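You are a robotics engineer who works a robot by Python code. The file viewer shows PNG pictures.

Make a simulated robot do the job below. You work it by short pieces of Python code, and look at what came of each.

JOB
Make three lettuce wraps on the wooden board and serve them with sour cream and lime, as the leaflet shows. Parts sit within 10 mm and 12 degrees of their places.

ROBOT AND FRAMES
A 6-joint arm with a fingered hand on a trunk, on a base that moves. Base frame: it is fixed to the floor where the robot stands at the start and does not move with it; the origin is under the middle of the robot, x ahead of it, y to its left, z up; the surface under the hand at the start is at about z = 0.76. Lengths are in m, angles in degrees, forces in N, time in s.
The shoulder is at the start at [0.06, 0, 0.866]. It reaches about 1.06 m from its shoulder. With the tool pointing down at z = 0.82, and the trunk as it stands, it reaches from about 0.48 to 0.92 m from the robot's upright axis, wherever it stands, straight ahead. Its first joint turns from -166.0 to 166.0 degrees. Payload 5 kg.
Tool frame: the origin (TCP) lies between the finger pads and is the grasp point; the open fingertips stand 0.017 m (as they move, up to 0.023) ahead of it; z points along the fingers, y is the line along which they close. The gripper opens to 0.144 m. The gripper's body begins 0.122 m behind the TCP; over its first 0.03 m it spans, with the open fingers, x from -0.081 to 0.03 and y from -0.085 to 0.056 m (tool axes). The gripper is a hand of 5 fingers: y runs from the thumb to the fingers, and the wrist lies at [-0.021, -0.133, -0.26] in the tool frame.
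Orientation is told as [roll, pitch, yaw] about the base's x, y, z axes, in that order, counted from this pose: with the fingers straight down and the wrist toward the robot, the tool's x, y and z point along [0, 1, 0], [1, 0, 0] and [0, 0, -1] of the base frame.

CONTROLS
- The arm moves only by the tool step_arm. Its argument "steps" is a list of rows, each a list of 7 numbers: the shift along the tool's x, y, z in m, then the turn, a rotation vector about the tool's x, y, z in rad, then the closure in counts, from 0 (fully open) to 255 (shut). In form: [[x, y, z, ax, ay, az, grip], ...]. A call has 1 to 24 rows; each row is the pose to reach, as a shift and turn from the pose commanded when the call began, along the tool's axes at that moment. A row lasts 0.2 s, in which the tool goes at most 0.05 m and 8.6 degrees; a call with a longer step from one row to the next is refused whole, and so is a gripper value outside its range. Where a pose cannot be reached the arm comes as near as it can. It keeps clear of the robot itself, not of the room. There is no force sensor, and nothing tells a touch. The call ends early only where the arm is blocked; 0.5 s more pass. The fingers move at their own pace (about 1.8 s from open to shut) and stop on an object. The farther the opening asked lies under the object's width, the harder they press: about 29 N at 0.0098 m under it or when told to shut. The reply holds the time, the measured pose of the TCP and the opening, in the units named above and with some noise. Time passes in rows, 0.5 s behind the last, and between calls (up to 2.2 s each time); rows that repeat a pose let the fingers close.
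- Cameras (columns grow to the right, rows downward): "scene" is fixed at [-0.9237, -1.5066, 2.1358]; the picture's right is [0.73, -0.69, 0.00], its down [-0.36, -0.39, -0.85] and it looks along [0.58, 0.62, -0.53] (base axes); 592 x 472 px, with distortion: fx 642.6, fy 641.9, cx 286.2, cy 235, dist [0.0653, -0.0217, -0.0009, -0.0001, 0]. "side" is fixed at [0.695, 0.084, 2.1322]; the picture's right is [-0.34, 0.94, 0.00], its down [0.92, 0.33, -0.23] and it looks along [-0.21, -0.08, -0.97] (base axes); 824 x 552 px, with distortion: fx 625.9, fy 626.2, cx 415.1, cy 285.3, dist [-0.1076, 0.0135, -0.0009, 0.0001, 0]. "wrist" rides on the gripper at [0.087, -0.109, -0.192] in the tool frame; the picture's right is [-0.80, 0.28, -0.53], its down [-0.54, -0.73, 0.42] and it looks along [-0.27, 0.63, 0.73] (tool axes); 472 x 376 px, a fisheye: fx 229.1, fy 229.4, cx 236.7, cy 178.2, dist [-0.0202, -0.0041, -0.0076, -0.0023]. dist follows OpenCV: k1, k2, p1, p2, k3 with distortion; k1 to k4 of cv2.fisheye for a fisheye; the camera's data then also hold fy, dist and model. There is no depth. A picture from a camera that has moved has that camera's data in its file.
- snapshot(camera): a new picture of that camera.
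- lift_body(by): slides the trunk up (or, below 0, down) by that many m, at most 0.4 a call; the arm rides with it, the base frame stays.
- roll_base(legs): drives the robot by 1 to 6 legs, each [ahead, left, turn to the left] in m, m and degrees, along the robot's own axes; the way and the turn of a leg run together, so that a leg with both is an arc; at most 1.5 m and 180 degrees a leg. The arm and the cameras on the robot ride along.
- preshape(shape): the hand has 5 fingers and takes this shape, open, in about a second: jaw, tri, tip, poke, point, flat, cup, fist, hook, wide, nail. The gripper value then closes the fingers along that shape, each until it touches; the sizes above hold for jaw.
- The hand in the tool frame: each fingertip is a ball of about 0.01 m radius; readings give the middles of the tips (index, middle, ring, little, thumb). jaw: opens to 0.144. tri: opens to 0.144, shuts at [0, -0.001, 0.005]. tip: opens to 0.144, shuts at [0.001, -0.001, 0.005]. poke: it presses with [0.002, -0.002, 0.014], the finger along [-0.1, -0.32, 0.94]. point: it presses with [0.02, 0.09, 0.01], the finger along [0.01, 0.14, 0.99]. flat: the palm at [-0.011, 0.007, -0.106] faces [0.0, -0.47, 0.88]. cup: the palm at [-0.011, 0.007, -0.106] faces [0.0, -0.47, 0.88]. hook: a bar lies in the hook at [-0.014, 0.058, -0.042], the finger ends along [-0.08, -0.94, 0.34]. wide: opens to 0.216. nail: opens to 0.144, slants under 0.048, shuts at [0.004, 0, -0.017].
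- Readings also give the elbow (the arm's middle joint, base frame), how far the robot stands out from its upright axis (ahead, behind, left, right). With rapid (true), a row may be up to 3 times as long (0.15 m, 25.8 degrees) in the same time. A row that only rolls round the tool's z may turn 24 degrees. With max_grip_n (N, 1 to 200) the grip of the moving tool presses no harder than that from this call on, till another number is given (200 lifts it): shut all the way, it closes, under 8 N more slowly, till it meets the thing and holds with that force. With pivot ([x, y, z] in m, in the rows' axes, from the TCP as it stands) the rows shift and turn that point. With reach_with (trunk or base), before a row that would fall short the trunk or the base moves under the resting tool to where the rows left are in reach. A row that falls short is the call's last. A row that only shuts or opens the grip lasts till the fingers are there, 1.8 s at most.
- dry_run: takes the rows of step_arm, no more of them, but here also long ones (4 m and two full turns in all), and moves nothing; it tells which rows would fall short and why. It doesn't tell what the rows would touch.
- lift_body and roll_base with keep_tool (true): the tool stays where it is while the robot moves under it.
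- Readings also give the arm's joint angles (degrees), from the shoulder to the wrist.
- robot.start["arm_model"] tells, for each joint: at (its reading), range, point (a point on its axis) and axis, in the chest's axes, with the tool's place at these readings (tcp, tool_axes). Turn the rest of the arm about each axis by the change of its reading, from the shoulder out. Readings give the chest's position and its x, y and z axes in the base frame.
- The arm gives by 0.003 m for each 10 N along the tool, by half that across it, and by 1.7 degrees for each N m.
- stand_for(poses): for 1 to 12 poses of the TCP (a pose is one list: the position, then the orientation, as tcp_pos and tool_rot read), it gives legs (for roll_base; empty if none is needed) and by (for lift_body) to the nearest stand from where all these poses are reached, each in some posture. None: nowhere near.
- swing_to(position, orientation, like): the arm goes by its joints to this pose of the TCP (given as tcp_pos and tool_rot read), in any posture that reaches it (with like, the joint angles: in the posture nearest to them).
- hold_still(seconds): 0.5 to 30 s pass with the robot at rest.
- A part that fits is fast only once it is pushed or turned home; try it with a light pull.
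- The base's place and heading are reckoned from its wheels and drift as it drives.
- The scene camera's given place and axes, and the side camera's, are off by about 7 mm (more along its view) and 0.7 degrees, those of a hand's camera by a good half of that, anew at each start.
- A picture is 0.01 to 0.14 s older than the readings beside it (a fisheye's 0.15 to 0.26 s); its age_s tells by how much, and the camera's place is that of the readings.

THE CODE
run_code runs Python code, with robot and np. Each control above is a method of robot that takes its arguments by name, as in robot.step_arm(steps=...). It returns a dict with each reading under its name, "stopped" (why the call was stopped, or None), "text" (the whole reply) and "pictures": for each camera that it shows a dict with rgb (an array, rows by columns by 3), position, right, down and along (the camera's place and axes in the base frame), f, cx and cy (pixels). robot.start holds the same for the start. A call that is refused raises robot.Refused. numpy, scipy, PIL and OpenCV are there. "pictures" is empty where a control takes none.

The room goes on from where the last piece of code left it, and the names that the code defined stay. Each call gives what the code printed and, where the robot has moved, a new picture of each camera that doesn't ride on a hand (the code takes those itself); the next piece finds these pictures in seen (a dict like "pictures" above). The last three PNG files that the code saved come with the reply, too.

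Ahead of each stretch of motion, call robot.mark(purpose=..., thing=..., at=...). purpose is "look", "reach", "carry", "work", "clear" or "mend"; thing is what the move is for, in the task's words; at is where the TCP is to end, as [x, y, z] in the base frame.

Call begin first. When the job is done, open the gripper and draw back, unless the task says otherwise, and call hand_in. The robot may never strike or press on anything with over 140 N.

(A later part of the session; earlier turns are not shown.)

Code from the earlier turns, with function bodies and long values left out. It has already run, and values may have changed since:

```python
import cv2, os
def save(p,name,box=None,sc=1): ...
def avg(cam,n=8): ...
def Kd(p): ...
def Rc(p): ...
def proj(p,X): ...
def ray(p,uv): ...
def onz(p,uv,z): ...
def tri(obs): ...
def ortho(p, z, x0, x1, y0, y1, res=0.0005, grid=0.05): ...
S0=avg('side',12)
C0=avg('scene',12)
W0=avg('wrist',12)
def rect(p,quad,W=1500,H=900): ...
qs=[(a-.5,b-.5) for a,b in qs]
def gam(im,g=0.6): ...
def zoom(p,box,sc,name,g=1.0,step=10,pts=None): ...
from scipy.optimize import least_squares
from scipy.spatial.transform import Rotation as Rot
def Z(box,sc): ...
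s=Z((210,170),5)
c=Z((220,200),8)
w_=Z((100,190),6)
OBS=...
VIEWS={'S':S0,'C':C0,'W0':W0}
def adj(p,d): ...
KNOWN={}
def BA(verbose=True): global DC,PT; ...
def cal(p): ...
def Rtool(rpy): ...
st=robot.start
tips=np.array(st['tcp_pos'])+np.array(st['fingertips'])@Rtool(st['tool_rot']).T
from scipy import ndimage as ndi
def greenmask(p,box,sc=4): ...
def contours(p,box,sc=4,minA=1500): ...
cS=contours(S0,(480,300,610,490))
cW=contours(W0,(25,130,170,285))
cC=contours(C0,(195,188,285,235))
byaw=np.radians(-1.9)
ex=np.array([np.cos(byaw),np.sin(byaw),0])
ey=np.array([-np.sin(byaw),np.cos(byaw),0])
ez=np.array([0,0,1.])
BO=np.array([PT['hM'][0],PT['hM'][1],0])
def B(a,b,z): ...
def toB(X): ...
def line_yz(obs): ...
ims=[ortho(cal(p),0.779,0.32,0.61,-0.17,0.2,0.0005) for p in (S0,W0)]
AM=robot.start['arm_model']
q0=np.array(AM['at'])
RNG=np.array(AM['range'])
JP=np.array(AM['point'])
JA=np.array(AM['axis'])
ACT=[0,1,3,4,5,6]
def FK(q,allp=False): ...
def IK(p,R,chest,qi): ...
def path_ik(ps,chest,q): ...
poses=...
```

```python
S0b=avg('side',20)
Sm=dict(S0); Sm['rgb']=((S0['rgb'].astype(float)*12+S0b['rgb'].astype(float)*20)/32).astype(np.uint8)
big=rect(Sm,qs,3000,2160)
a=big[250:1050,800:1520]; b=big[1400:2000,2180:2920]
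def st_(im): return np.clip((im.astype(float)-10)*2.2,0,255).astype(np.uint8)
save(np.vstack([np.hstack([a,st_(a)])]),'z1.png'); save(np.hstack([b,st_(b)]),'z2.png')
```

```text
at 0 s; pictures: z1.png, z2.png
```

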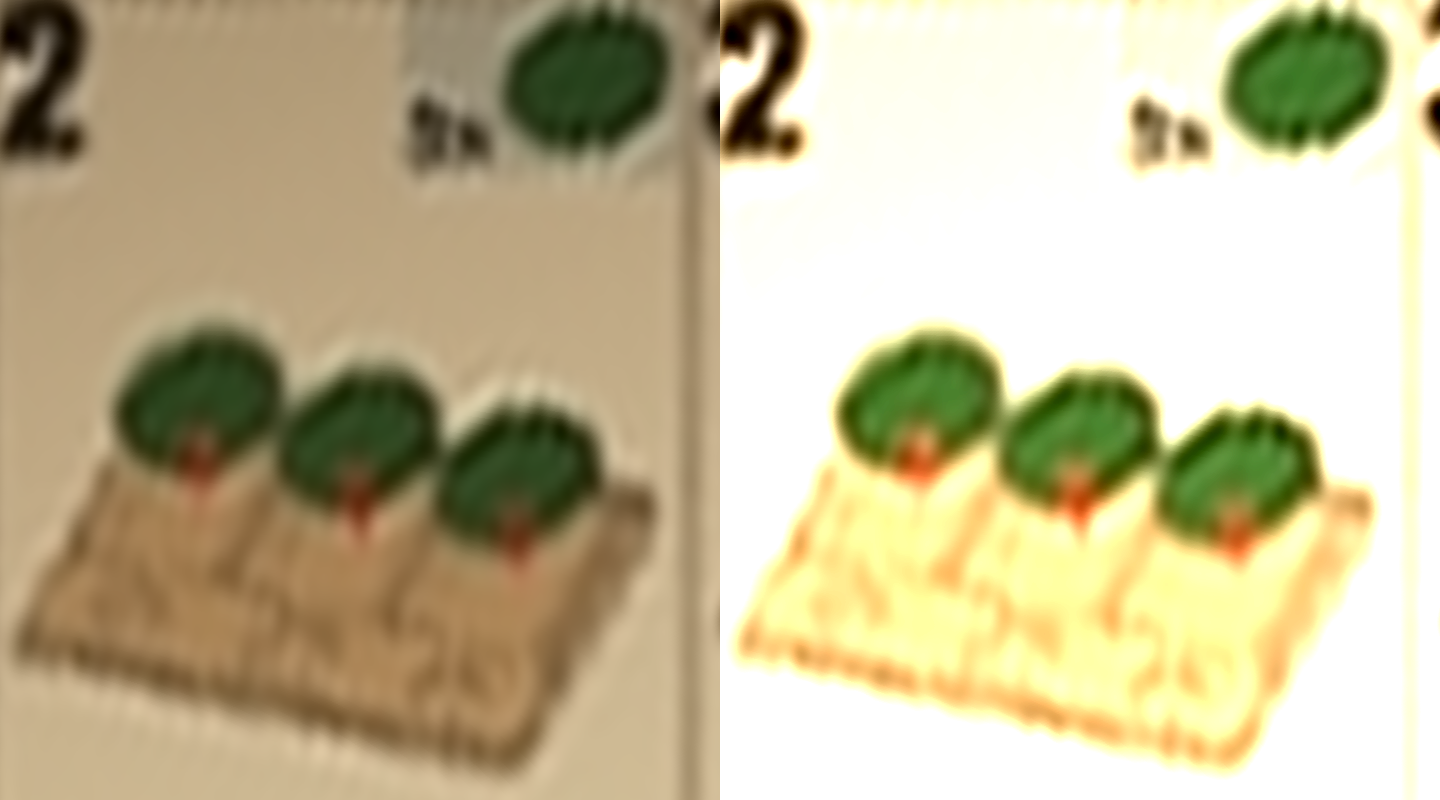

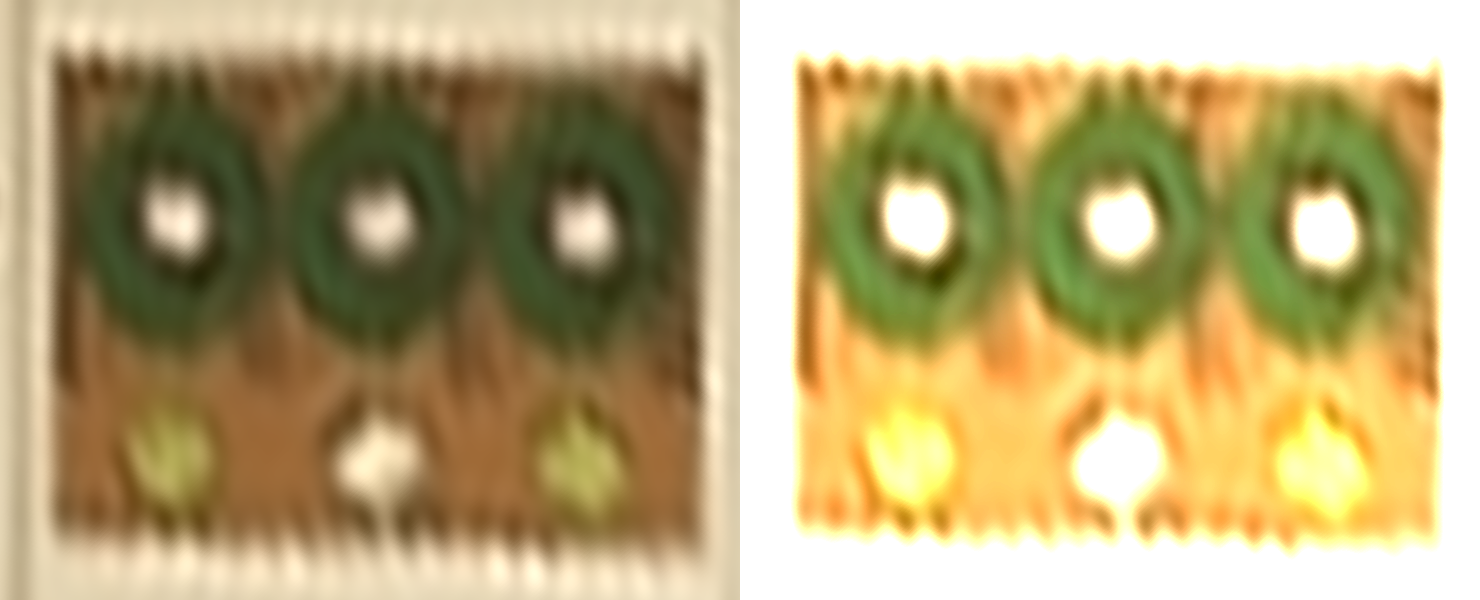

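```python
from scipy.interpolate import PchipInterpolator, CubicSpline
CMD={'p':np.array(st['tcp_pos'],float),'rpy':np.array([0.,0,0]),'g':0}
LAST=st
def rows_of(poses):
    R0=Rtool(CMD['rpy']); out=[]
    for p,rpy,g in poses:
        d=R0.T@(np.array(p)-CMD['p']); rv=Rot.from_matrix(R0.T@Rtool(rpy)).as_rotvec()
        out.append([float(v) for v in np.r_[d,rv]]+[int(round(g))])
    return out
def plan(wps,g=None,v=0.04,w=7.5,acc=0.012,gspan=(0,1),vend=None):
    # wps: [(pos,rpy)], corners rounded; rows with eased speed
    P=[np.r_[CMD['p'],CMD['rpy']]]+[np.r_[p,(r if np.ndim(r) else [0,0,r])] for p,r in wps]
    P=np.array(P,float); k=v/w
    def ln(D): return np.maximum(np.linalg.norm(D[:,:3],axis=1),k*np.linalg.norm(D[:,3:],axis=1))
    L=np.r_[0,np.cumsum(np.maximum(ln(np.diff(P,axis=0)),1e-6))]
    u=np.linspace(0,L[-1],600); Q=PchipInterpolator(L,P,axis=0)(u) if len(P)>2 else P[0]+(P[1]-P[0])*(u/L[-1])[:,None]
    sl=np.r_[0,np.cumsum(ln(np.diff(Q,axis=0)))]; T=sl[-1]
    vv=np.minimum(v,np.minimum(np.sqrt(2*acc*sl+ (acc*.4)**2),np.sqrt(2*(vend or acc)*(T-sl)+((vend or acc)*.4)**2)))
    t=np.r_[0,np.cumsum(np.diff(sl)/((vv[1:]+vv[:-1])/2))]; n=max(1,int(np.ceil(t[-1])))
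    ti=np.linspace(0,t[-1],n+1)[1:]; QQ=np.stack([np.interp(ti,t,Q[:,j]) for j in range(6)],1)
    g1=CMD['g'] if g is None else g
    fr=np.clip((np.arange(1,n+1)/n-gspan[0])/(gspan[1]-gspan[0]),0,1)
    return [(q[:3],q[3:],CMD['g']+(g1-CMD['g'])*f) for q,f in zip(QQ,fr)]
def show(r):
    print('t',r['time_s'],'stop',r['stopped'],'tcp',r['tcp_pos'],r['tool_rot'],'err mm',np.round((np.array(r['tcp_pos'])-CMD['p'])*1000,1),'open',r['opening'],'q',r['joint angles'],'chest',r['chest position'])
def run(poses,**kw):
    global LAST
    while poses:
        ch=poses[:24]; poses=poses[24:]
        r=robot.step_arm(steps=rows_of(ch),**kw); LAST=r
        CMD.update(p=np.array(ch[-1][0],float),rpy=np.array(ch[-1][1],float),g=int(round(ch[-1][2])))
        show(r)
        if r['stopped']: print(r['text']); raise RuntimeError('stopped')
    return r
def go(wps,g=None,kw={},**k): return run(plan(wps,g,**k),**kw)
def grip(g,**kw): return run([(CMD['p'],CMD['rpy'],g)],**kw)
def tipsw(r=None):
    r=r or LAST; return np.array(r['tcp_pos'])+np.array(r['fingertips'])@Rtool(r['tool_rot']).T
def mark(purpose,thing,at): robot.mark(purpose=purpose,thing=thing,at=[float(a) for a in at])
pl=plan([((0.411,0.331,0.85),88)])
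print(len(pl)); print(robot.dry_run(steps=rows_of(pl))['text'])
mark('reach','lettuce leaf',(0.411,0.331,0.79))
r=robot.preshape(shape='tri'); print(r['text'])
run(pl); print(LAST['fingertips'])
W1=avg('wrist',6); zoom(W1,(0,0,472,376),3,'z1.png',0.8,20);
```

```text
15
every row is in reach
fingertips at the last pose, as now bent (base frame): [[0.403, 0.412, 0.846], [0.428, 0.412, 0.845], [0.452, 0.413, 0.851], [0.473, 0.409, 0.877], [0.407, 0.248, 0.848]]
time_s: 0.9
tcp_pos: [0.4953, 0.134, 1.076]
tool_rot: [-0.1, 0.0, 0.0]
opening: 0.1424
shape: tri
fingertips: [[0.0118, 0.0812, 0.0049], [-0.0126, 0.082, 0.0059], [-0.0361, -0.0099, -0.0765], [-0.051, -0.0138, -0.0797], [-0.0004, -0.0829, 0.0032]]
joint angles: [-20.6, -18.0, 0.0, 96.1, -35.9, 79.5, -0.7]
elbow: [-0.0083, -0.0227, 1.2134]
trunk travel left (down, up): [-0.275, 0.315]
robot x, y, heading: [-0.0013, 0.0018, 0.1]
stands out: [0.602, 0.319, 0.319, 0.319]
chest position: [-0.0003, 0.0009, 0.8659]
chest axes: [[1.0, 0.0, -0.0003], [0.0, 1.0, -0.0006], [0.0003, 0.0006, 1.0]]
t 4.9 stop None tcp [0.4089, 0.3301, 0.8508] [0.0, 0.2, 88.0] err mm [-2.1 -0.9  0.8] open 0.1424 q [-28.3, -3.5, 0.0, 114.4, 21.3, 65.0, -96.3] chest [-0.0002, 0.0012, 0.8659]
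[[0.0118, 0.0812, 0.0049], [-0.0114, 0.0821, 0.0059], [-0.034, -0.0109, -0.0788], [-0.0521, -0.0123, -0.0868], [-0.0004, -0.0829, 0.0032]]
at 5 s; pictures: scene, side, z1.png
```

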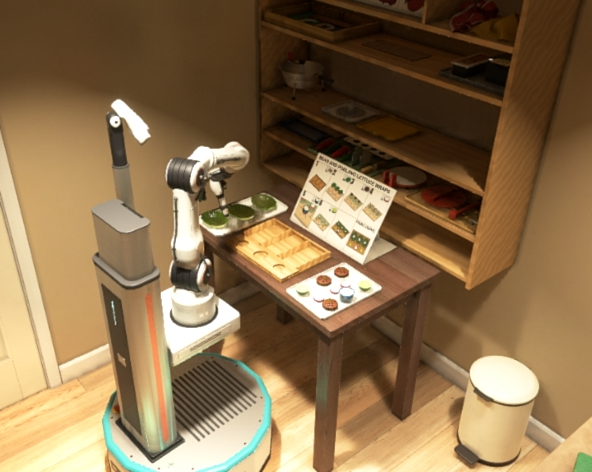

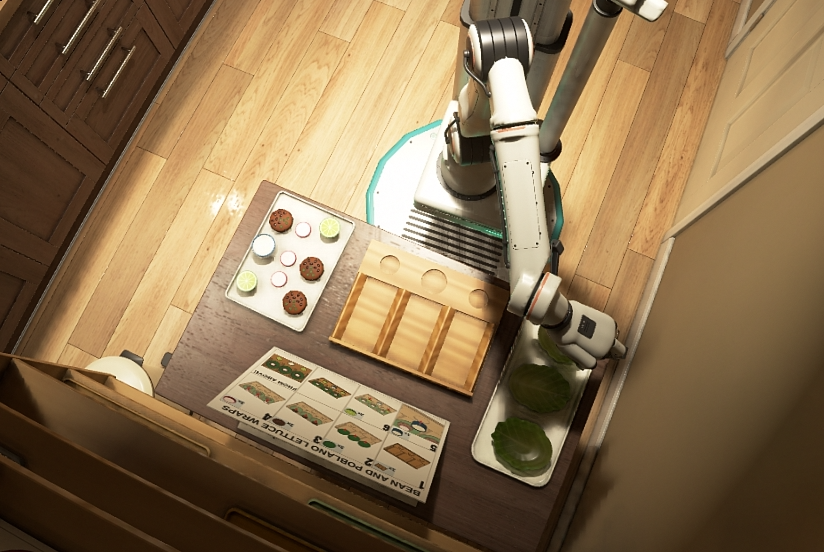

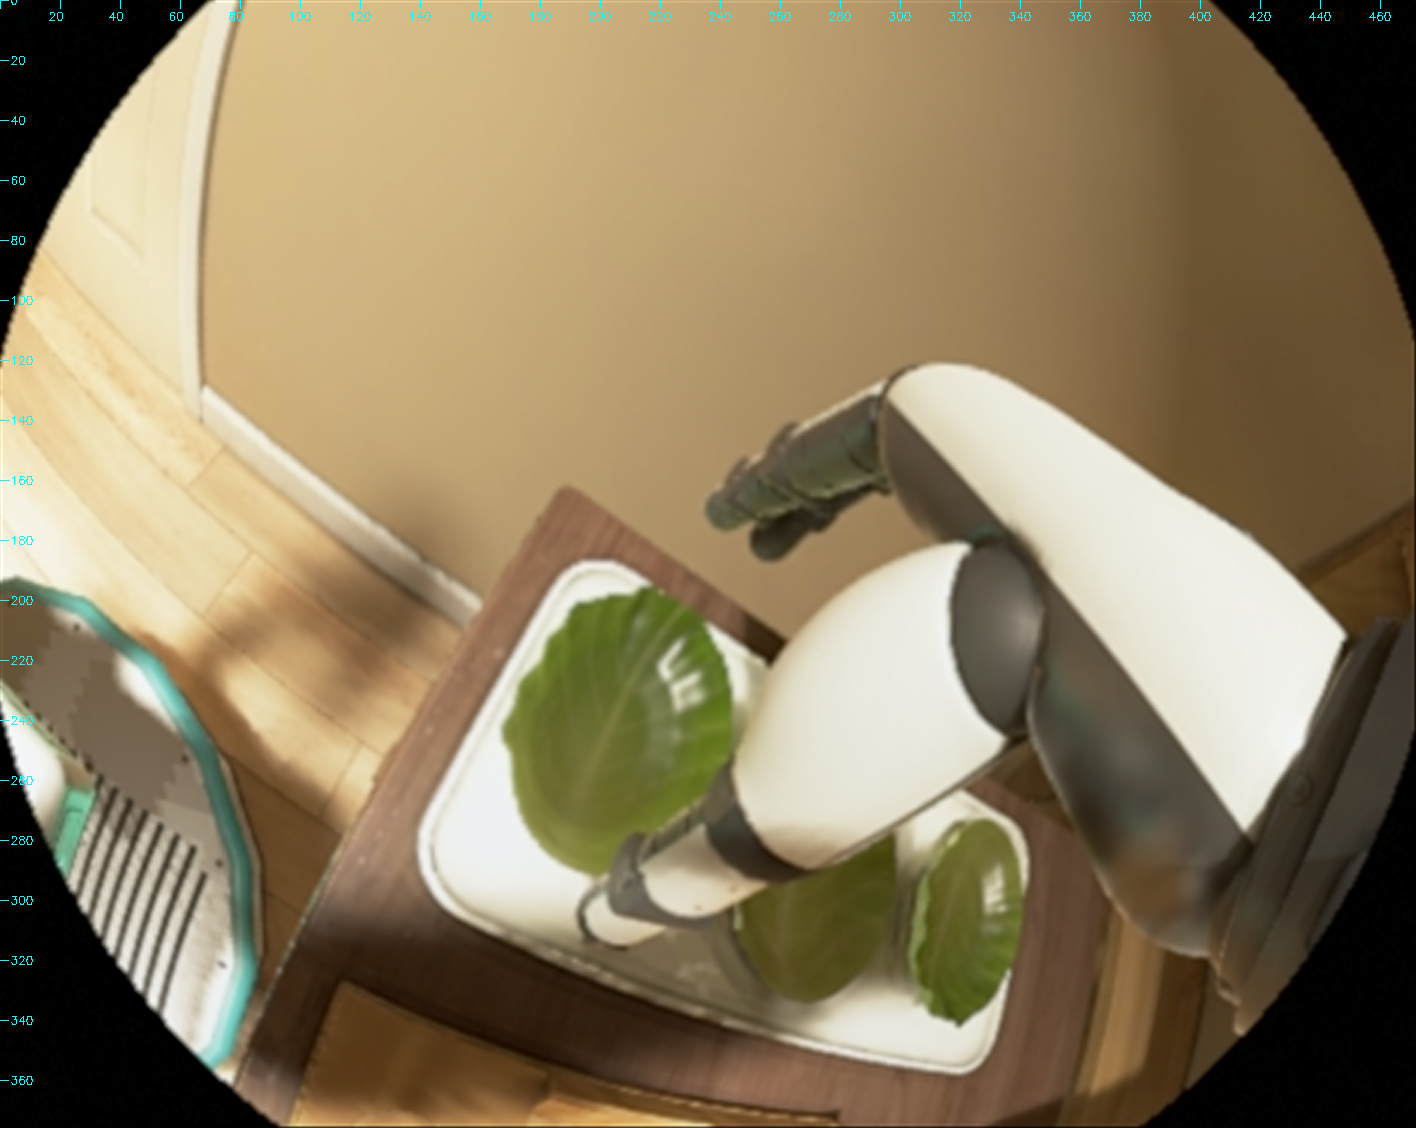

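```python
S1=avg('side',6)
zoom(W1,(80,150,290,376),5,'z1.png',0.7,10,pts=proj(cal(W1),np.vstack([tipsw(),PT['bNL'],PT['bFL']])));
ims=[ortho(cal(p),0.786,0.32,0.72,0.2,0.44,0.0005) for p in (S0,W0,W1)]
save(gam(np.hstack(ims),0.7),'z2.png')
zoom(S1,(320,225,520,405),6,'z3.png',0.9,10);
```

```text
at 5 s; pictures: z1.png, z2.png, z3.png
```

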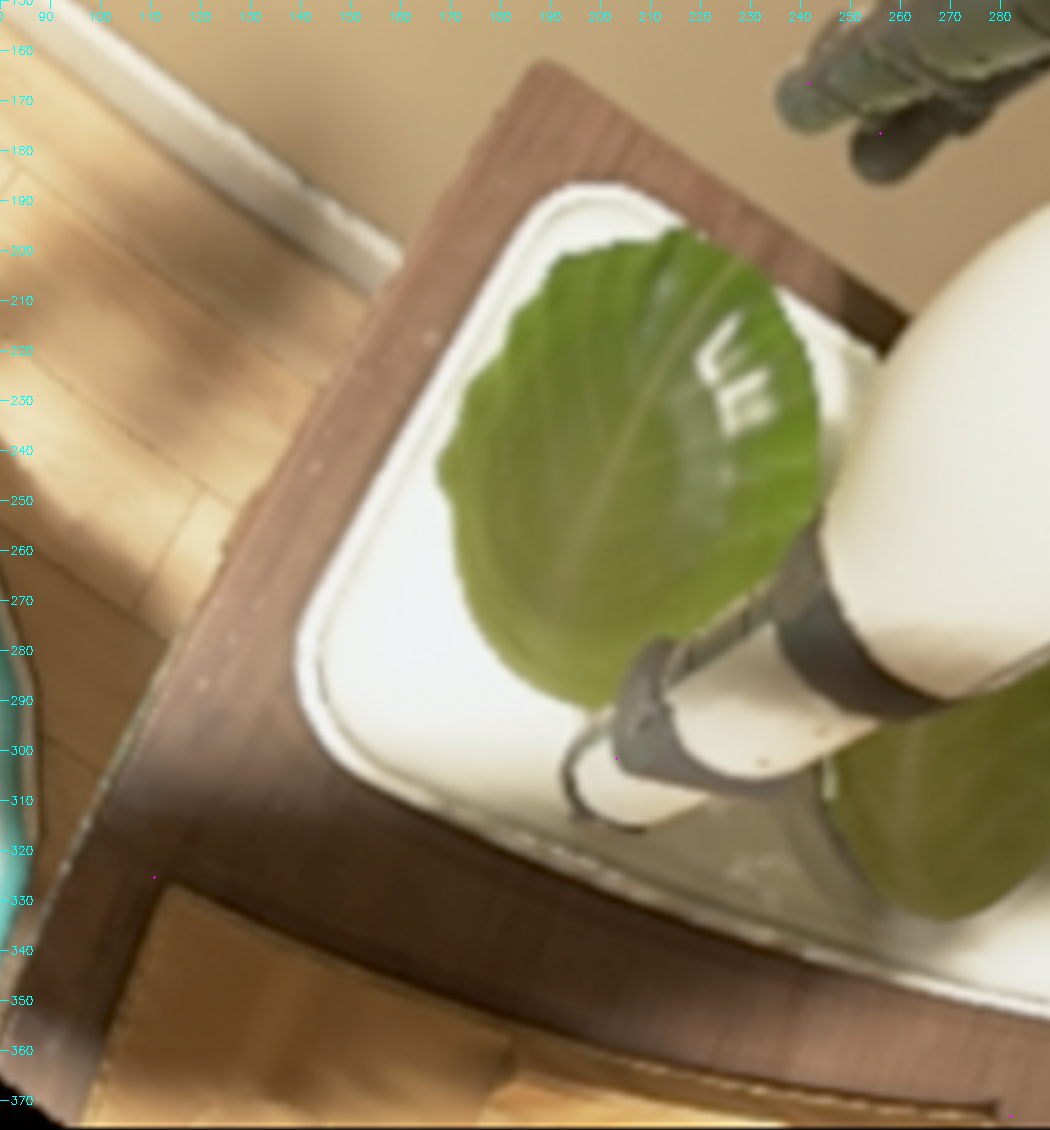

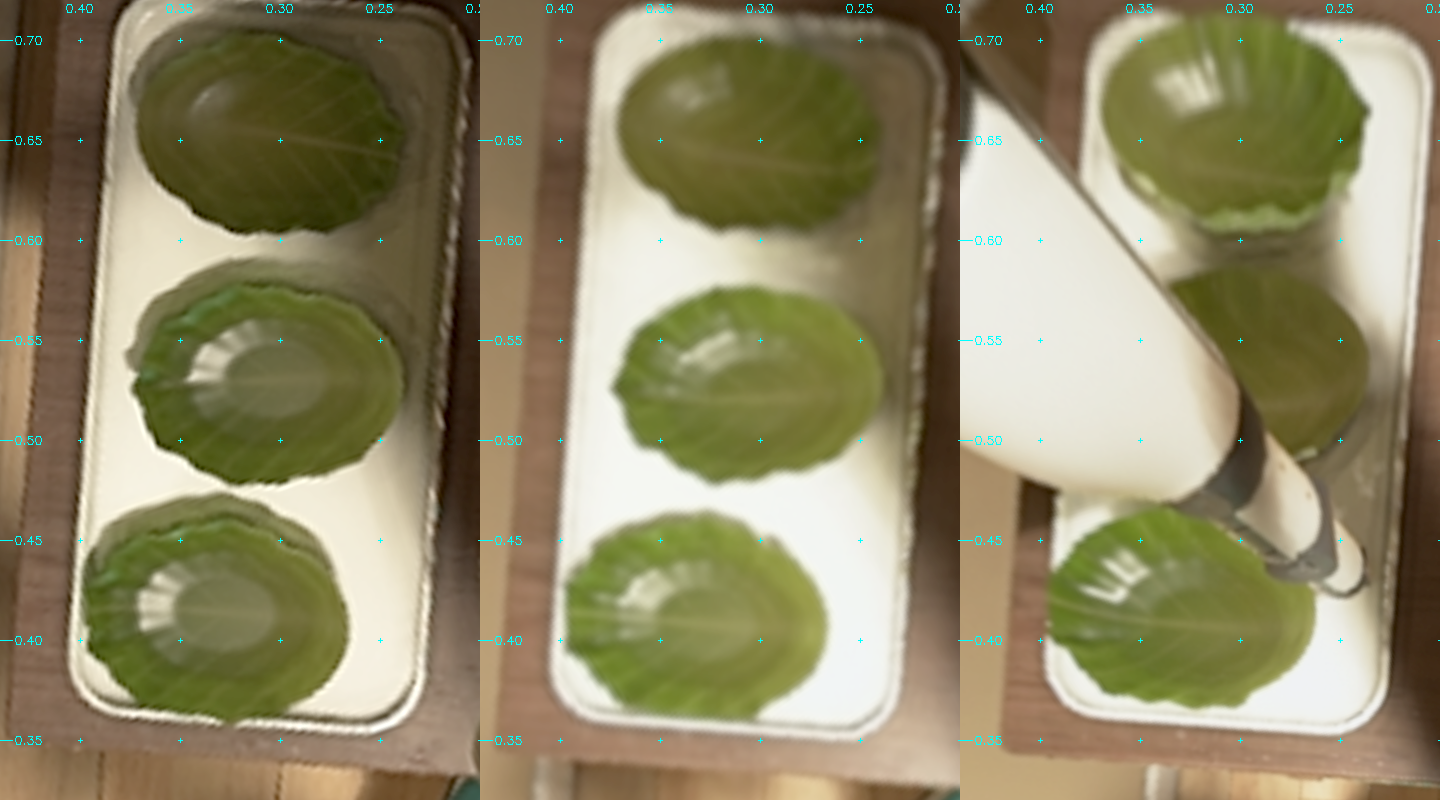

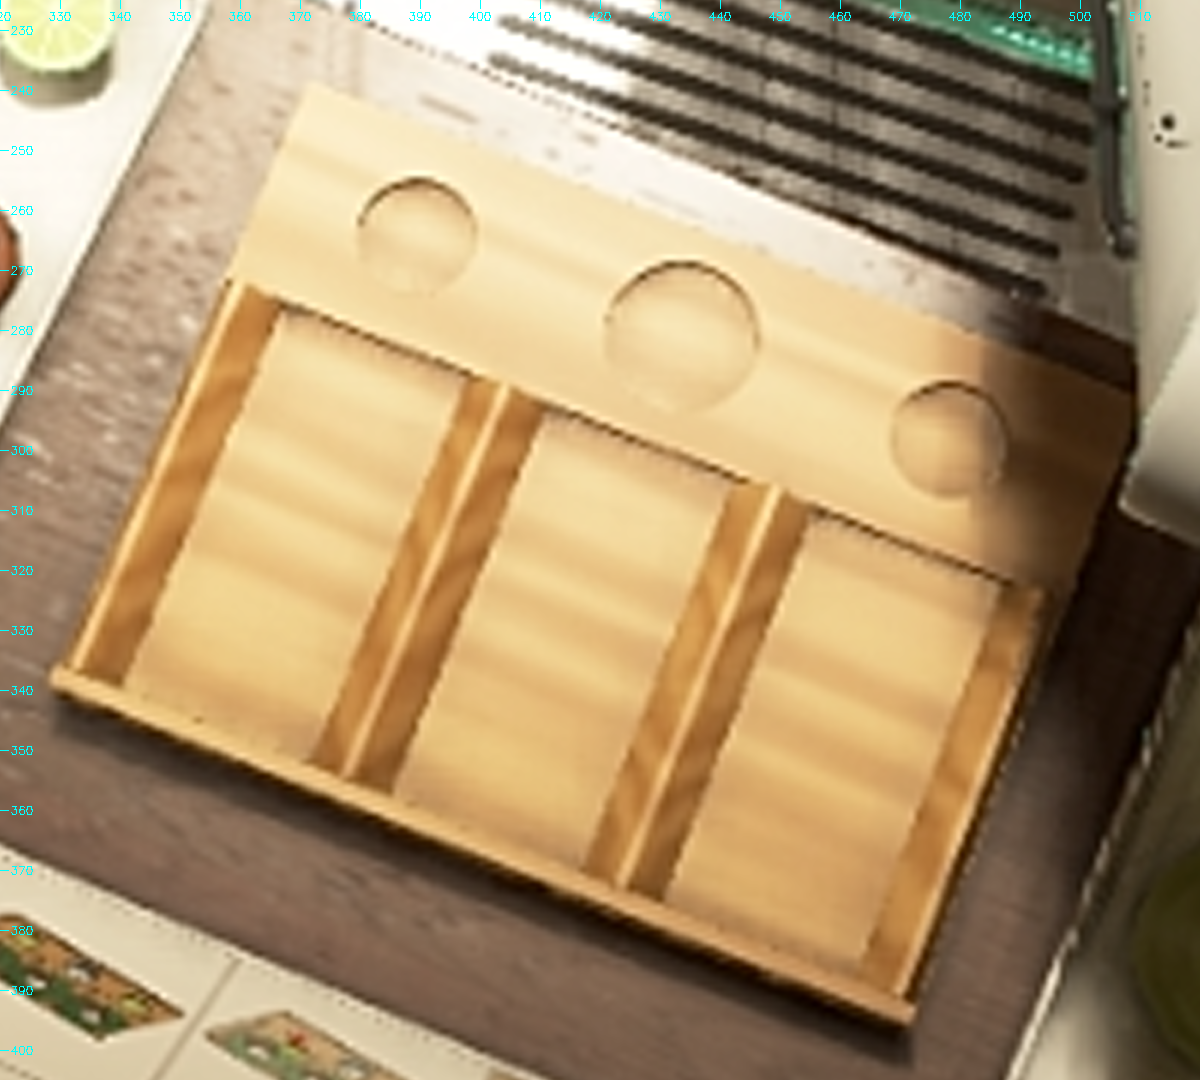

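```python
VIEWS['W1']=W1
a=Z((80,150),5); s6=Z((320,225),6)
OBS['bNL']['W1']=a(167,882); OBS['bFL']['W1']=a(997,1114)
OBS['hL']['S']=s6(949,439); OBS['bFL']['S']=s6(910,1029); OBS['bFR']['S']=s6(48,685)
OBS['tNL']={'W1':a(543,56),'W0':(47/2.5-.3,597/2.5-.3),'S':(618.5,328.5)}
BA()
zoom(S0,(590,310,640,350),10,'z1.png',0.6,10,pts=proj(cal(S0),PT['tNL']));
zoom(W0,(0,220,50,260),10,'z3.png',0.6,10,pts=proj(cal(W0),PT['tNL']));
ims=[ortho(cal(p),0.789,0.32,0.72,0.2,0.44,0.0005) for p in (S0,W0,W1)]
save(gam(np.hstack(ims),0.7),'z2.png')
```

```text
S [ 1.3  1.8 -2.4] [ 0.19  0.09 -0.41]
C [ 1.   0.7 -4.5] [ 0.24 -0.15  0.27]
W [-0.8 -1.9  0.8] [ 0.09 -0.    0.03]
bFR [ 0.5843 -0.1598  0.7803] [2.1 2.2 4.8] {'S': (0.0, -0.0), 'C': (0.0, -0.0)}
bFL [0.597  0.1749 0.7744] [1.7 1.4 4.2] {'S': (-0.2, -0.0), 'C': (-0.0, 0.9), 'W0': (-0.6, 0.2), 'W1': (0.5, 0.1)}
bNR [ 0.3354 -0.1515  0.7732] [1.9 2.2 4.6] {'S': (-0.3, -0.4), 'C': (0.1, -0.3), 'W0': (-0.6, -0.3)}
bNL [0.347  0.1838 0.7732] [1.1 1.  5.1] {'C': (-0.8, -0.0), 'W0': (0.2, -0.6), 'W1': (-0.2, 0.1)}
hR [ 0.379  -0.0914  0.7733] [1.6 1.9 4.5] {'S': (0.0, -0.1), 'C': (0.1, 0.0), 'W0': (-0.0, -0.0)}
hM [0.3829 0.0151 0.7733] [1.4 1.6 4.6] {'S': (0.1, -0.1), 'C': (0.1, 0.0), 'W0': (0.0, -0.1)}
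hL [0.3868 0.1208 0.7733] [1.2 1.3 4.8] {'C': (0.1, 0.0), 'W0': (-0.0, -0.0), 'S': (0.1, -0.1)}
pA [ 0.5307 -0.2627  0.7708] [2.2 2.5 4.5] {'S': (0.0, 0.1), 'C': (-0.1, 0.0), 'W0': (0.1, 0.1)}
pB [ 0.4457 -0.2552  0.772 ] [2.1 2.4 4.4] {'S': (-0.0, 0.0), 'C': (-0.1, 0.0), 'W0': (0.0, -0.1)}
pC [ 0.3629 -0.3647  0.7719] [2.4 2.7 4.3] {'S': (0.0, -0.2), 'C': (0.0, 0.0), 'W0': (-0.0, -0.2)}
L1 [ 0.3447 -0.249   0.7791] [2.1 2.4 4.6] {'S': (0.2, 0.3), 'C': (-0.1, 0.3), 'W0': (0.8, 0.2)}
L2 [ 0.523  -0.3803  0.7813] [2.6 2.9 4.5] {'S': (-0.1, 0.2), 'C': (0.1, -0.2), 'W0': (-0.1, 0.5)}
cr [ 0.4351 -0.3733  0.7907] [2.4 2.8 4.3] {'S': (-0.1, 0.0), 'C': (-0.3, 0.0), 'W0': (0.0, -0.1)}
r1 [ 0.3653 -0.31    0.765 ] [2.3 2.5 4.5] {'S': (0.0, -0.0), 'C': (0.1, -0.0)}
r2 [ 0.4403 -0.3166  0.7646] [2.4 2.6 4.6] {'S': (0.0, -0.0), 'C': (0.1, -0.0)}
r3 [ 0.4921 -0.3183  0.7649] [2.4 2.6 4.6] {'S': (0.0, -0.0), 'C': (0.0, -0.0)}
tNR [ 0.2773 -0.4497  0.7522] [2.8 3.  4.4] {'S': (0.2, -0.1), 'C': (0.3, -0.0)}
lBR [ 0.6368 -0.2729  0.7539] [2.5 2.8 4.9] {'S': (-0.2, 0.1), 'C': (-0.6, 0.0)}
lBL [0.6619 0.1499 0.7565] [1.9 1.8 5. ] {'S': (0.2, 0.0), 'C': (0.2, 0.0), 'W0': (0.1, 0.1)}
lTL [0.8135 0.1411 1.0198] [2.4 2.  4. ] {'S': (0.0, 0.1), 'C': (0.0, -0.7), 'W0': (-0.0, 0.4)}
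lTR [ 0.7886 -0.2806  1.0181] [2.7 3.1 4.5] {'S': (0.1, -0.0), 'C': (0.2, -0.0)}
tNL [0.3461 0.4402 0.7612] [1.3 2.8 5.2] {'W1': (-0.1, -0.2), 'W0': (0.1, -0.0), 'S': (-0.2, 0.2)}
at 5 s; pictures: z1.png, z3.png, z2.png
```

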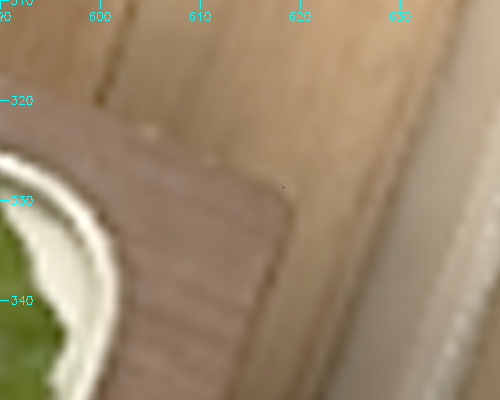

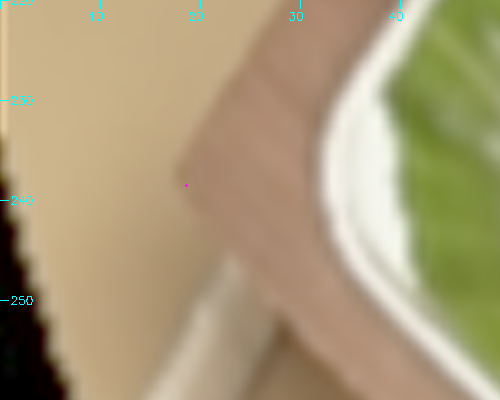

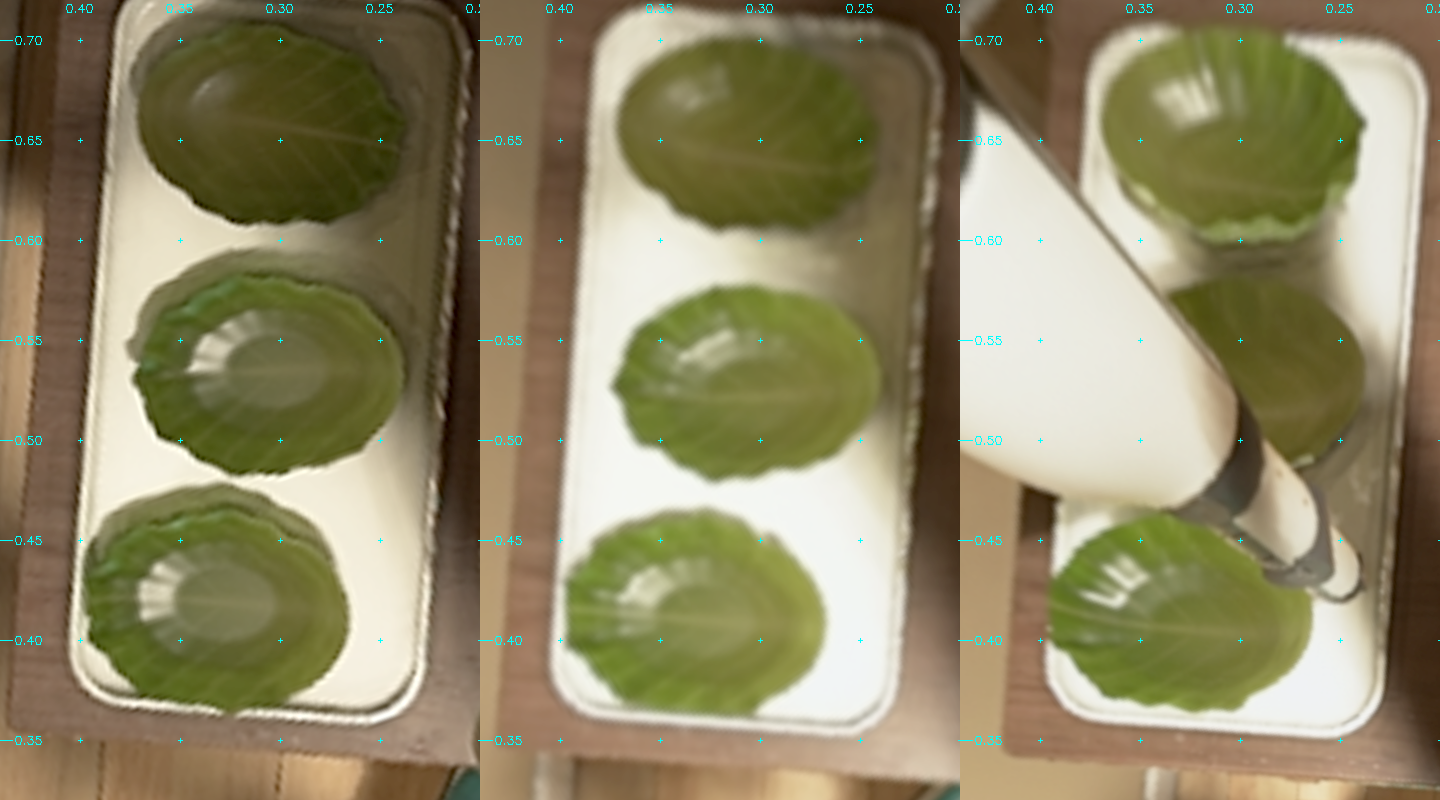

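```python
C1=avg('scene',10)
def ballpts(p,Xs,r=0.01):
    out=[]
    for X in np.atleast_2d(Xs):
        d=X-p['position']; d/=np.linalg.norm(d); a=np.cross(d,[0.3,0.2,1]); a/=np.linalg.norm(a); b=np.cross(d,a)
        out+= [X]+[X+r*(np.cos(t)*a+np.sin(t)*b) for t in np.linspace(0,2*np.pi,24,endpoint=False)]
    return proj(p,np.array(out))
T1=tipsw()[[0,1,4]]
a1=zoom(W1,(225,140,285,200),12,None,0.7,10,pts=ballpts(cal(W1),T1)); a2=zoom(W1,(180,270,240,330),12,None,0.7,10,pts=ballpts(cal(W1),T1))
save(np.hstack([a1,a2]),'z1.png')
a1=zoom(C1,(190,175,250,235),12,None,0.7,10,pts=ballpts(cal(C1),T1)); a2=zoom(C0,(235,125,295,185),12,None,0.7,10,pts=ballpts(cal(C0),tips))
save(np.hstack([a1,a2]),'z2.png')
a1=zoom(S1,(580,315,640,375),12,None,0.7,10,pts=ballpts(cal(S1),T1)); a2=zoom(S0,(425,325,485,385),12,None,0.7,10,pts=ballpts(cal(S0),tips))
save(np.hstack([a1,a2]),'z3.png')
```

```text
at 5 s; pictures: z1.png, z2.png, z3.png
```

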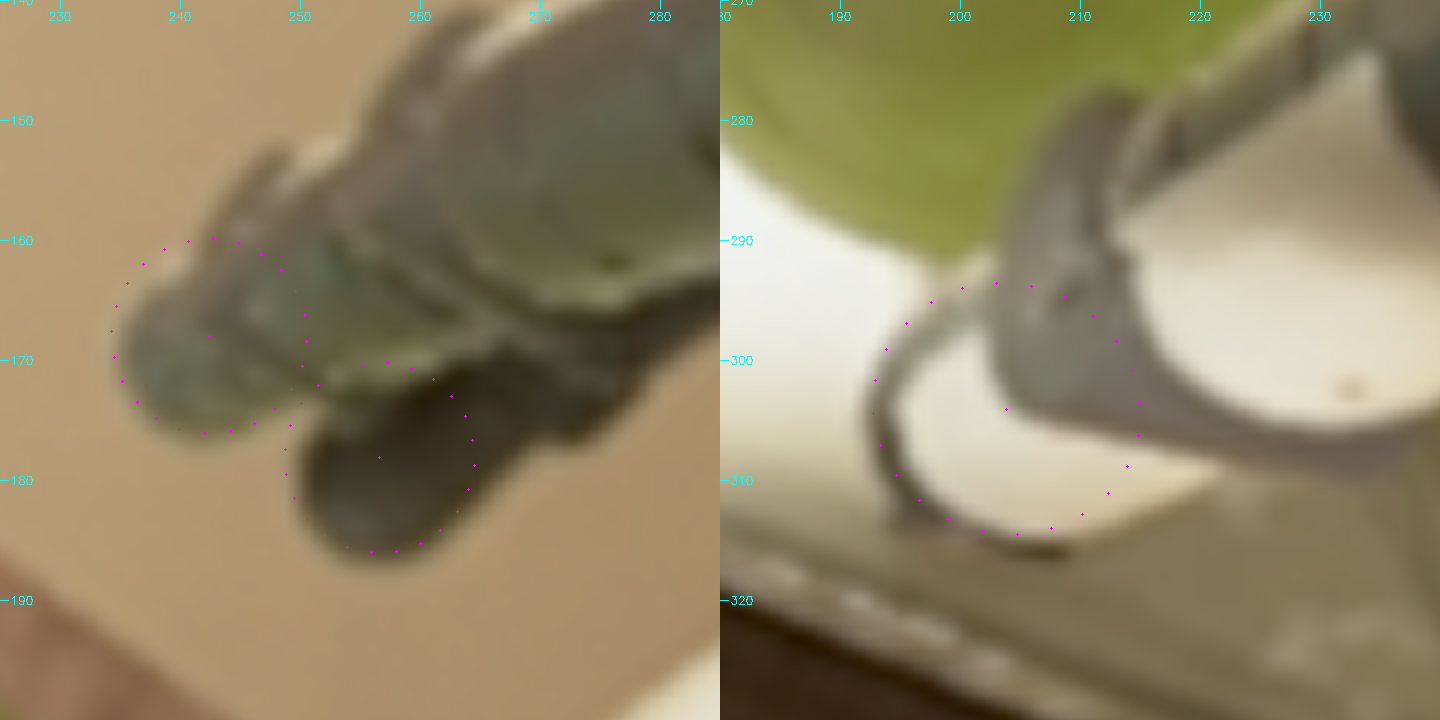

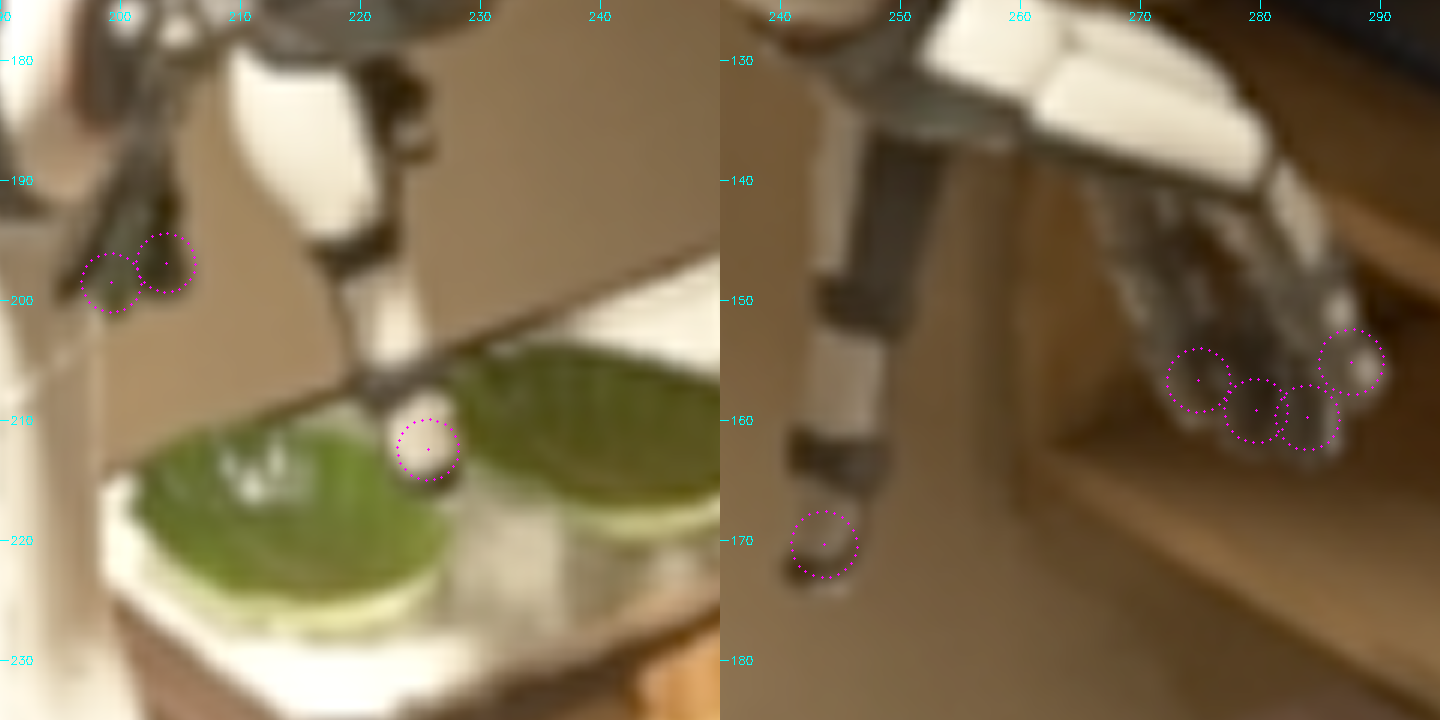

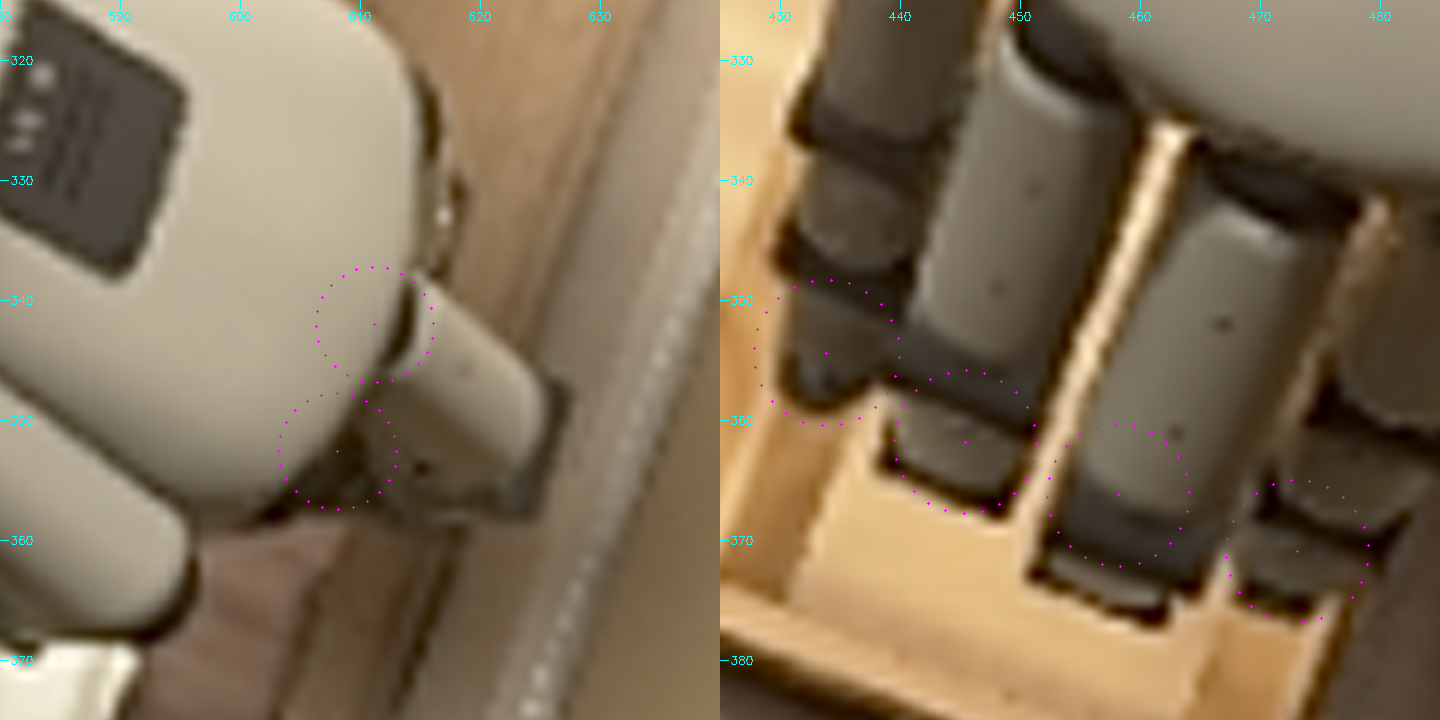

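```python
VIEWS['C1']=C1
OBS['bFL'].pop('W1')
KNOWN.update(t1i=T1[0],t1m=T1[1],t1t=T1[2],t0t=tips[4],t0l=tips[3],t0r=tips[2])
OBS.update(t1i={'W1':(242.6,168.9)},t1m={'W1':(257.2,179.1),'C1':(203.8,197.2)},t1t={'W1':(203.6,305.0),'C1':(225.7,213.2)},t0t={'C':(243.4,171.4)},t0l={'C':(288,156.1),'S':(433.3,353.8)},t0r={'C':(284,160.6)})
OBS['tNL']={'W1':a(543,56),'W0':(17.7,237.2),'S':(619.3,329.3)}
OBS['cusp2']={'S':tuple(proj(cal(S0),[0.72-371*.0005,0.44-134*.0005,.789])[0]),'W0':tuple(proj(cal(W0),[0.72-386*.0005,0.44-(612-480)*.0005,.789])[0])}
OBS['cusp3']={'S':tuple(proj(cal(S0),[0.72-124*.0005,0.44-404*.0005,.789])[0]),'W1':tuple(proj(cal(W1),[0.72-124*.0005,0.44-(1366-960)*.0005,.789])[0])}
OBS['cusp1']={'S':tuple(proj(cal(S0),[0.72-712*.0005,0.44-232*.0005,.789])[0]),'W1':tuple(proj(cal(W1),[0.72-711*.0005,0.44-(1197-960)*.0005,.789])[0])}
BA()
ims=[ortho(cal(p),0.787,0.32,0.72,0.2,0.44,0.0005) for p in (S0,W0,W1)]
save(gam(np.hstack(ims),0.7),'z2.png')
```

```text
S [ 1.7  1.7 -1.3] [ 0.26  0.08 -0.24]
C [ 1.7 -0.2 -1.6] [ 0.19 -0.13  0.42]
W [-1.  -2.2  1.1] [-0.08 -0.    0.16]
bFR [ 0.5861 -0.1577  0.7831] [1.6 1.6 2.6] {'S': (-0.0, 0.0), 'C': (-0.0, 0.0)}
bFL [0.5975 0.1757 0.7812] [1.3 1.1 2.5] {'S': (-0.1, -0.2), 'C': (-0.0, 0.1), 'W0': (-0.1, -0.4)}
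bNR [ 0.3378 -0.15    0.7754] [1.7 1.7 2.5] {'S': (-0.2, -0.4), 'C': (0.2, -0.3), 'W0': (-0.6, -0.2)}
bNL [0.3471 0.1847 0.7751] [0.8 0.9 2.7] {'C': (-1.1, 0.2), 'W0': (-0.4, -0.3), 'W1': (-0.1, 0.4)}
hR [ 0.3811 -0.09    0.7757] [1.4 1.4 2.1] {'S': (0.1, -0.0), 'C': (0.1, 0.0), 'W0': (-0.0, 0.0)}
hM [0.3847 0.0162 0.7758] [1.2 1.2 2.2] {'S': (0.1, -0.1), 'C': (0.2, 0.0), 'W0': (-0.0, -0.1)}
hL [0.3883 0.1214 0.776 ] [1.1 1.  2.4] {'C': (0.2, -0.0), 'W0': (-0.1, -0.0), 'S': (0.0, -0.1)}
pA [ 0.5329 -0.2604  0.7732] [1.7 1.7 2.2] {'S': (0.0, 0.1), 'C': (-0.1, 0.1), 'W0': (0.1, 0.1)}
pB [ 0.4481 -0.2531  0.7743] [1.7 1.7 2.1] {'S': (-0.0, 0.0), 'C': (-0.1, 0.0), 'W0': (0.1, -0.0)}
pC [ 0.3658 -0.3626  0.774 ] [2.  1.9 2.2] {'S': (0.1, -0.1), 'C': (0.1, -0.0), 'W0': (-0.0, -0.2)}
L1 [ 0.3474 -0.2472  0.7812] [1.8 1.9 2.7] {'S': (0.3, 0.3), 'C': (-0.1, 0.3), 'W0': (0.8, 0.3)}
L2 [ 0.5256 -0.3778  0.7836] [2.  2.  2.3] {'S': (-0.1, 0.2), 'C': (-0.0, -0.1), 'W0': (-0.1, 0.5)}
cr [ 0.4379 -0.371   0.7928] [1.9 2.  2.2] {'S': (-0.1, 0.0), 'C': (-0.3, 0.0), 'W0': (0.0, -0.1)}
r1 [ 0.3681 -0.3081  0.7671] [2.  1.9 2.4] {'S': (0.1, -0.0), 'C': (0.1, -0.0)}
r2 [ 0.4429 -0.3145  0.7669] [1.9 1.9 2.5] {'S': (0.0, -0.0), 'C': (0.1, -0.0)}
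r3 [ 0.4946 -0.316   0.7673] [1.9 1.9 2.5] {'S': (-0.0, 0.0), 'C': (-0.0, 0.0)}
tNR [ 0.2806 -0.4476  0.754 ] [2.4 2.2 2.5] {'S': (0.2, -0.1), 'C': (0.3, -0.0)}
lBR [ 0.6387 -0.2703  0.7567] [1.9 2.  2.7] {'S': (-0.3, 0.1), 'C': (-0.8, 0.0)}
lBL [0.6624 0.1512 0.7593] [1.4 1.2 2.5] {'S': (0.2, -0.0), 'C': (0.1, 0.1), 'W0': (0.1, -0.0)}
lTL [0.8136 0.1428 1.0213] [1.4 1.1 1.7] {'S': (0.1, 0.1), 'C': (0.0, -0.3), 'W0': (0.0, 0.2)}
lTR [ 0.7899 -0.2776  1.0209] [1.6 1.9 2.5] {'S': (0.0, -0.0), 'C': (0.1, -0.0)}
tNL [0.3461 0.4447 0.7566] [0.9 2.3 3.5] {'W1': (0.1, -0.1), 'W0': (0.1, 0.5), 'S': (0.0, 0.3)}
t1i [0.3999 0.4116 0.8456] [0. 0. 0.] {'W1': (-0.0, 0.0)}
t1m [0.4232 0.4117 0.8446] [0. 0. 0.] {'W1': (-0.4, -0.1), 'C1': (0.0, 0.3)}
t1t [0.4064 0.2472 0.8479] [0. 0. 0.] {'W1': (0.1, 0.1), 'C1': (-0.1, -0.1)}
t0t [0.4129 0.1338 1.0731] [0. 0. 0.] {'C': (0.3, -0.3)}
t0l [0.5763 0.0729 1.1031] [0. 0. 0.] {'C': (-0.2, -0.1), 'S': (0.1, 0.0)}
t0r [0.5785 0.0951 1.0755] [0. 0. 0.] {'C': (0.1, -0.0)}
cusp2 [0.5324 0.3782 0.7738] [1.3 2.  4.9] {'S': (0.4, 0.0), 'W0': (0.4, 0.1)}
cusp3 [0.6583 0.2392 0.7887] [1.5 1.1 2. ] {'S': (-0.2, -0.1), 'W1': (0.0, -0.2)}
cusp1 [0.3644 0.3235 0.7869] [0.8 1.6 3.8] {'S': (-0.7, 0.1), 'W1': (0.0, -0.3)}
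at 5 s; pictures: z2.png
```

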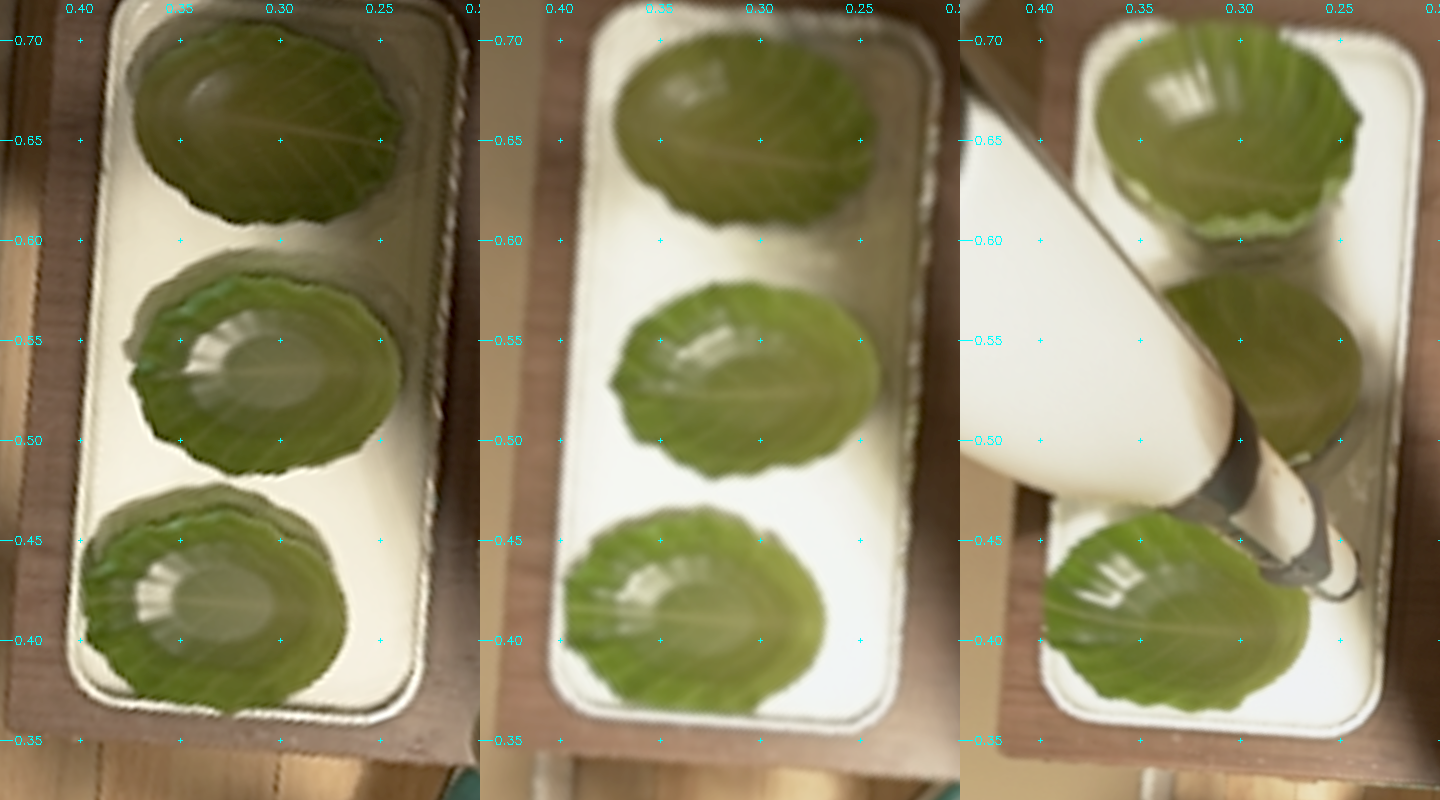

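```python
def sync(): CMD['p']=np.array(LAST['tcp_pos'],float); CMD['rpy']=CMD['rpy']+((np.array(LAST['tool_rot'])-CMD['rpy']+180)%360-180)
sync()
mark('reach','lettuce leaf',(0.414,0.332,0.788))
go([((0.414,0.332,0.82),[0,-1.5,87.8]),((0.414,0.332,0.788),[0,-1.5,87.8])],v=0.025,acc=0.008,vend=0.004)
print(tipsw())
W2=avg('wrist',6); zoom(W2,(140,110,340,350),5,'z1.png',0.8,20,pts=ballpts(cal(W2),tipsw()[[0,1,4]]));
C2=avg('scene',6); zoom(C2,(185,185,265,245),12,'z2.png',0.7,10);
```

```text
t 6.7 stop None tcp [0.4131, 0.3332, 0.7872] [0.3, -1.6, 87.7] err mm [-0.9  1.2 -0.8] open 0.1424 q [-27.2, 0.7, 0.0, 119.8, 31.3, 57.0, -103.9] chest [-0.0, 0.0013, 0.8659]
[[0.40454688 0.41491251 0.78463097]
 [0.42776001 0.41491189 0.78353508]
 [0.44695904 0.31873855 0.8654859 ]
 [0.46502104 0.31639162 0.87334885]
 [0.41016089 0.25047303 0.78168449]]
at 7 s; pictures: scene, side, z1.png, z2.png
```

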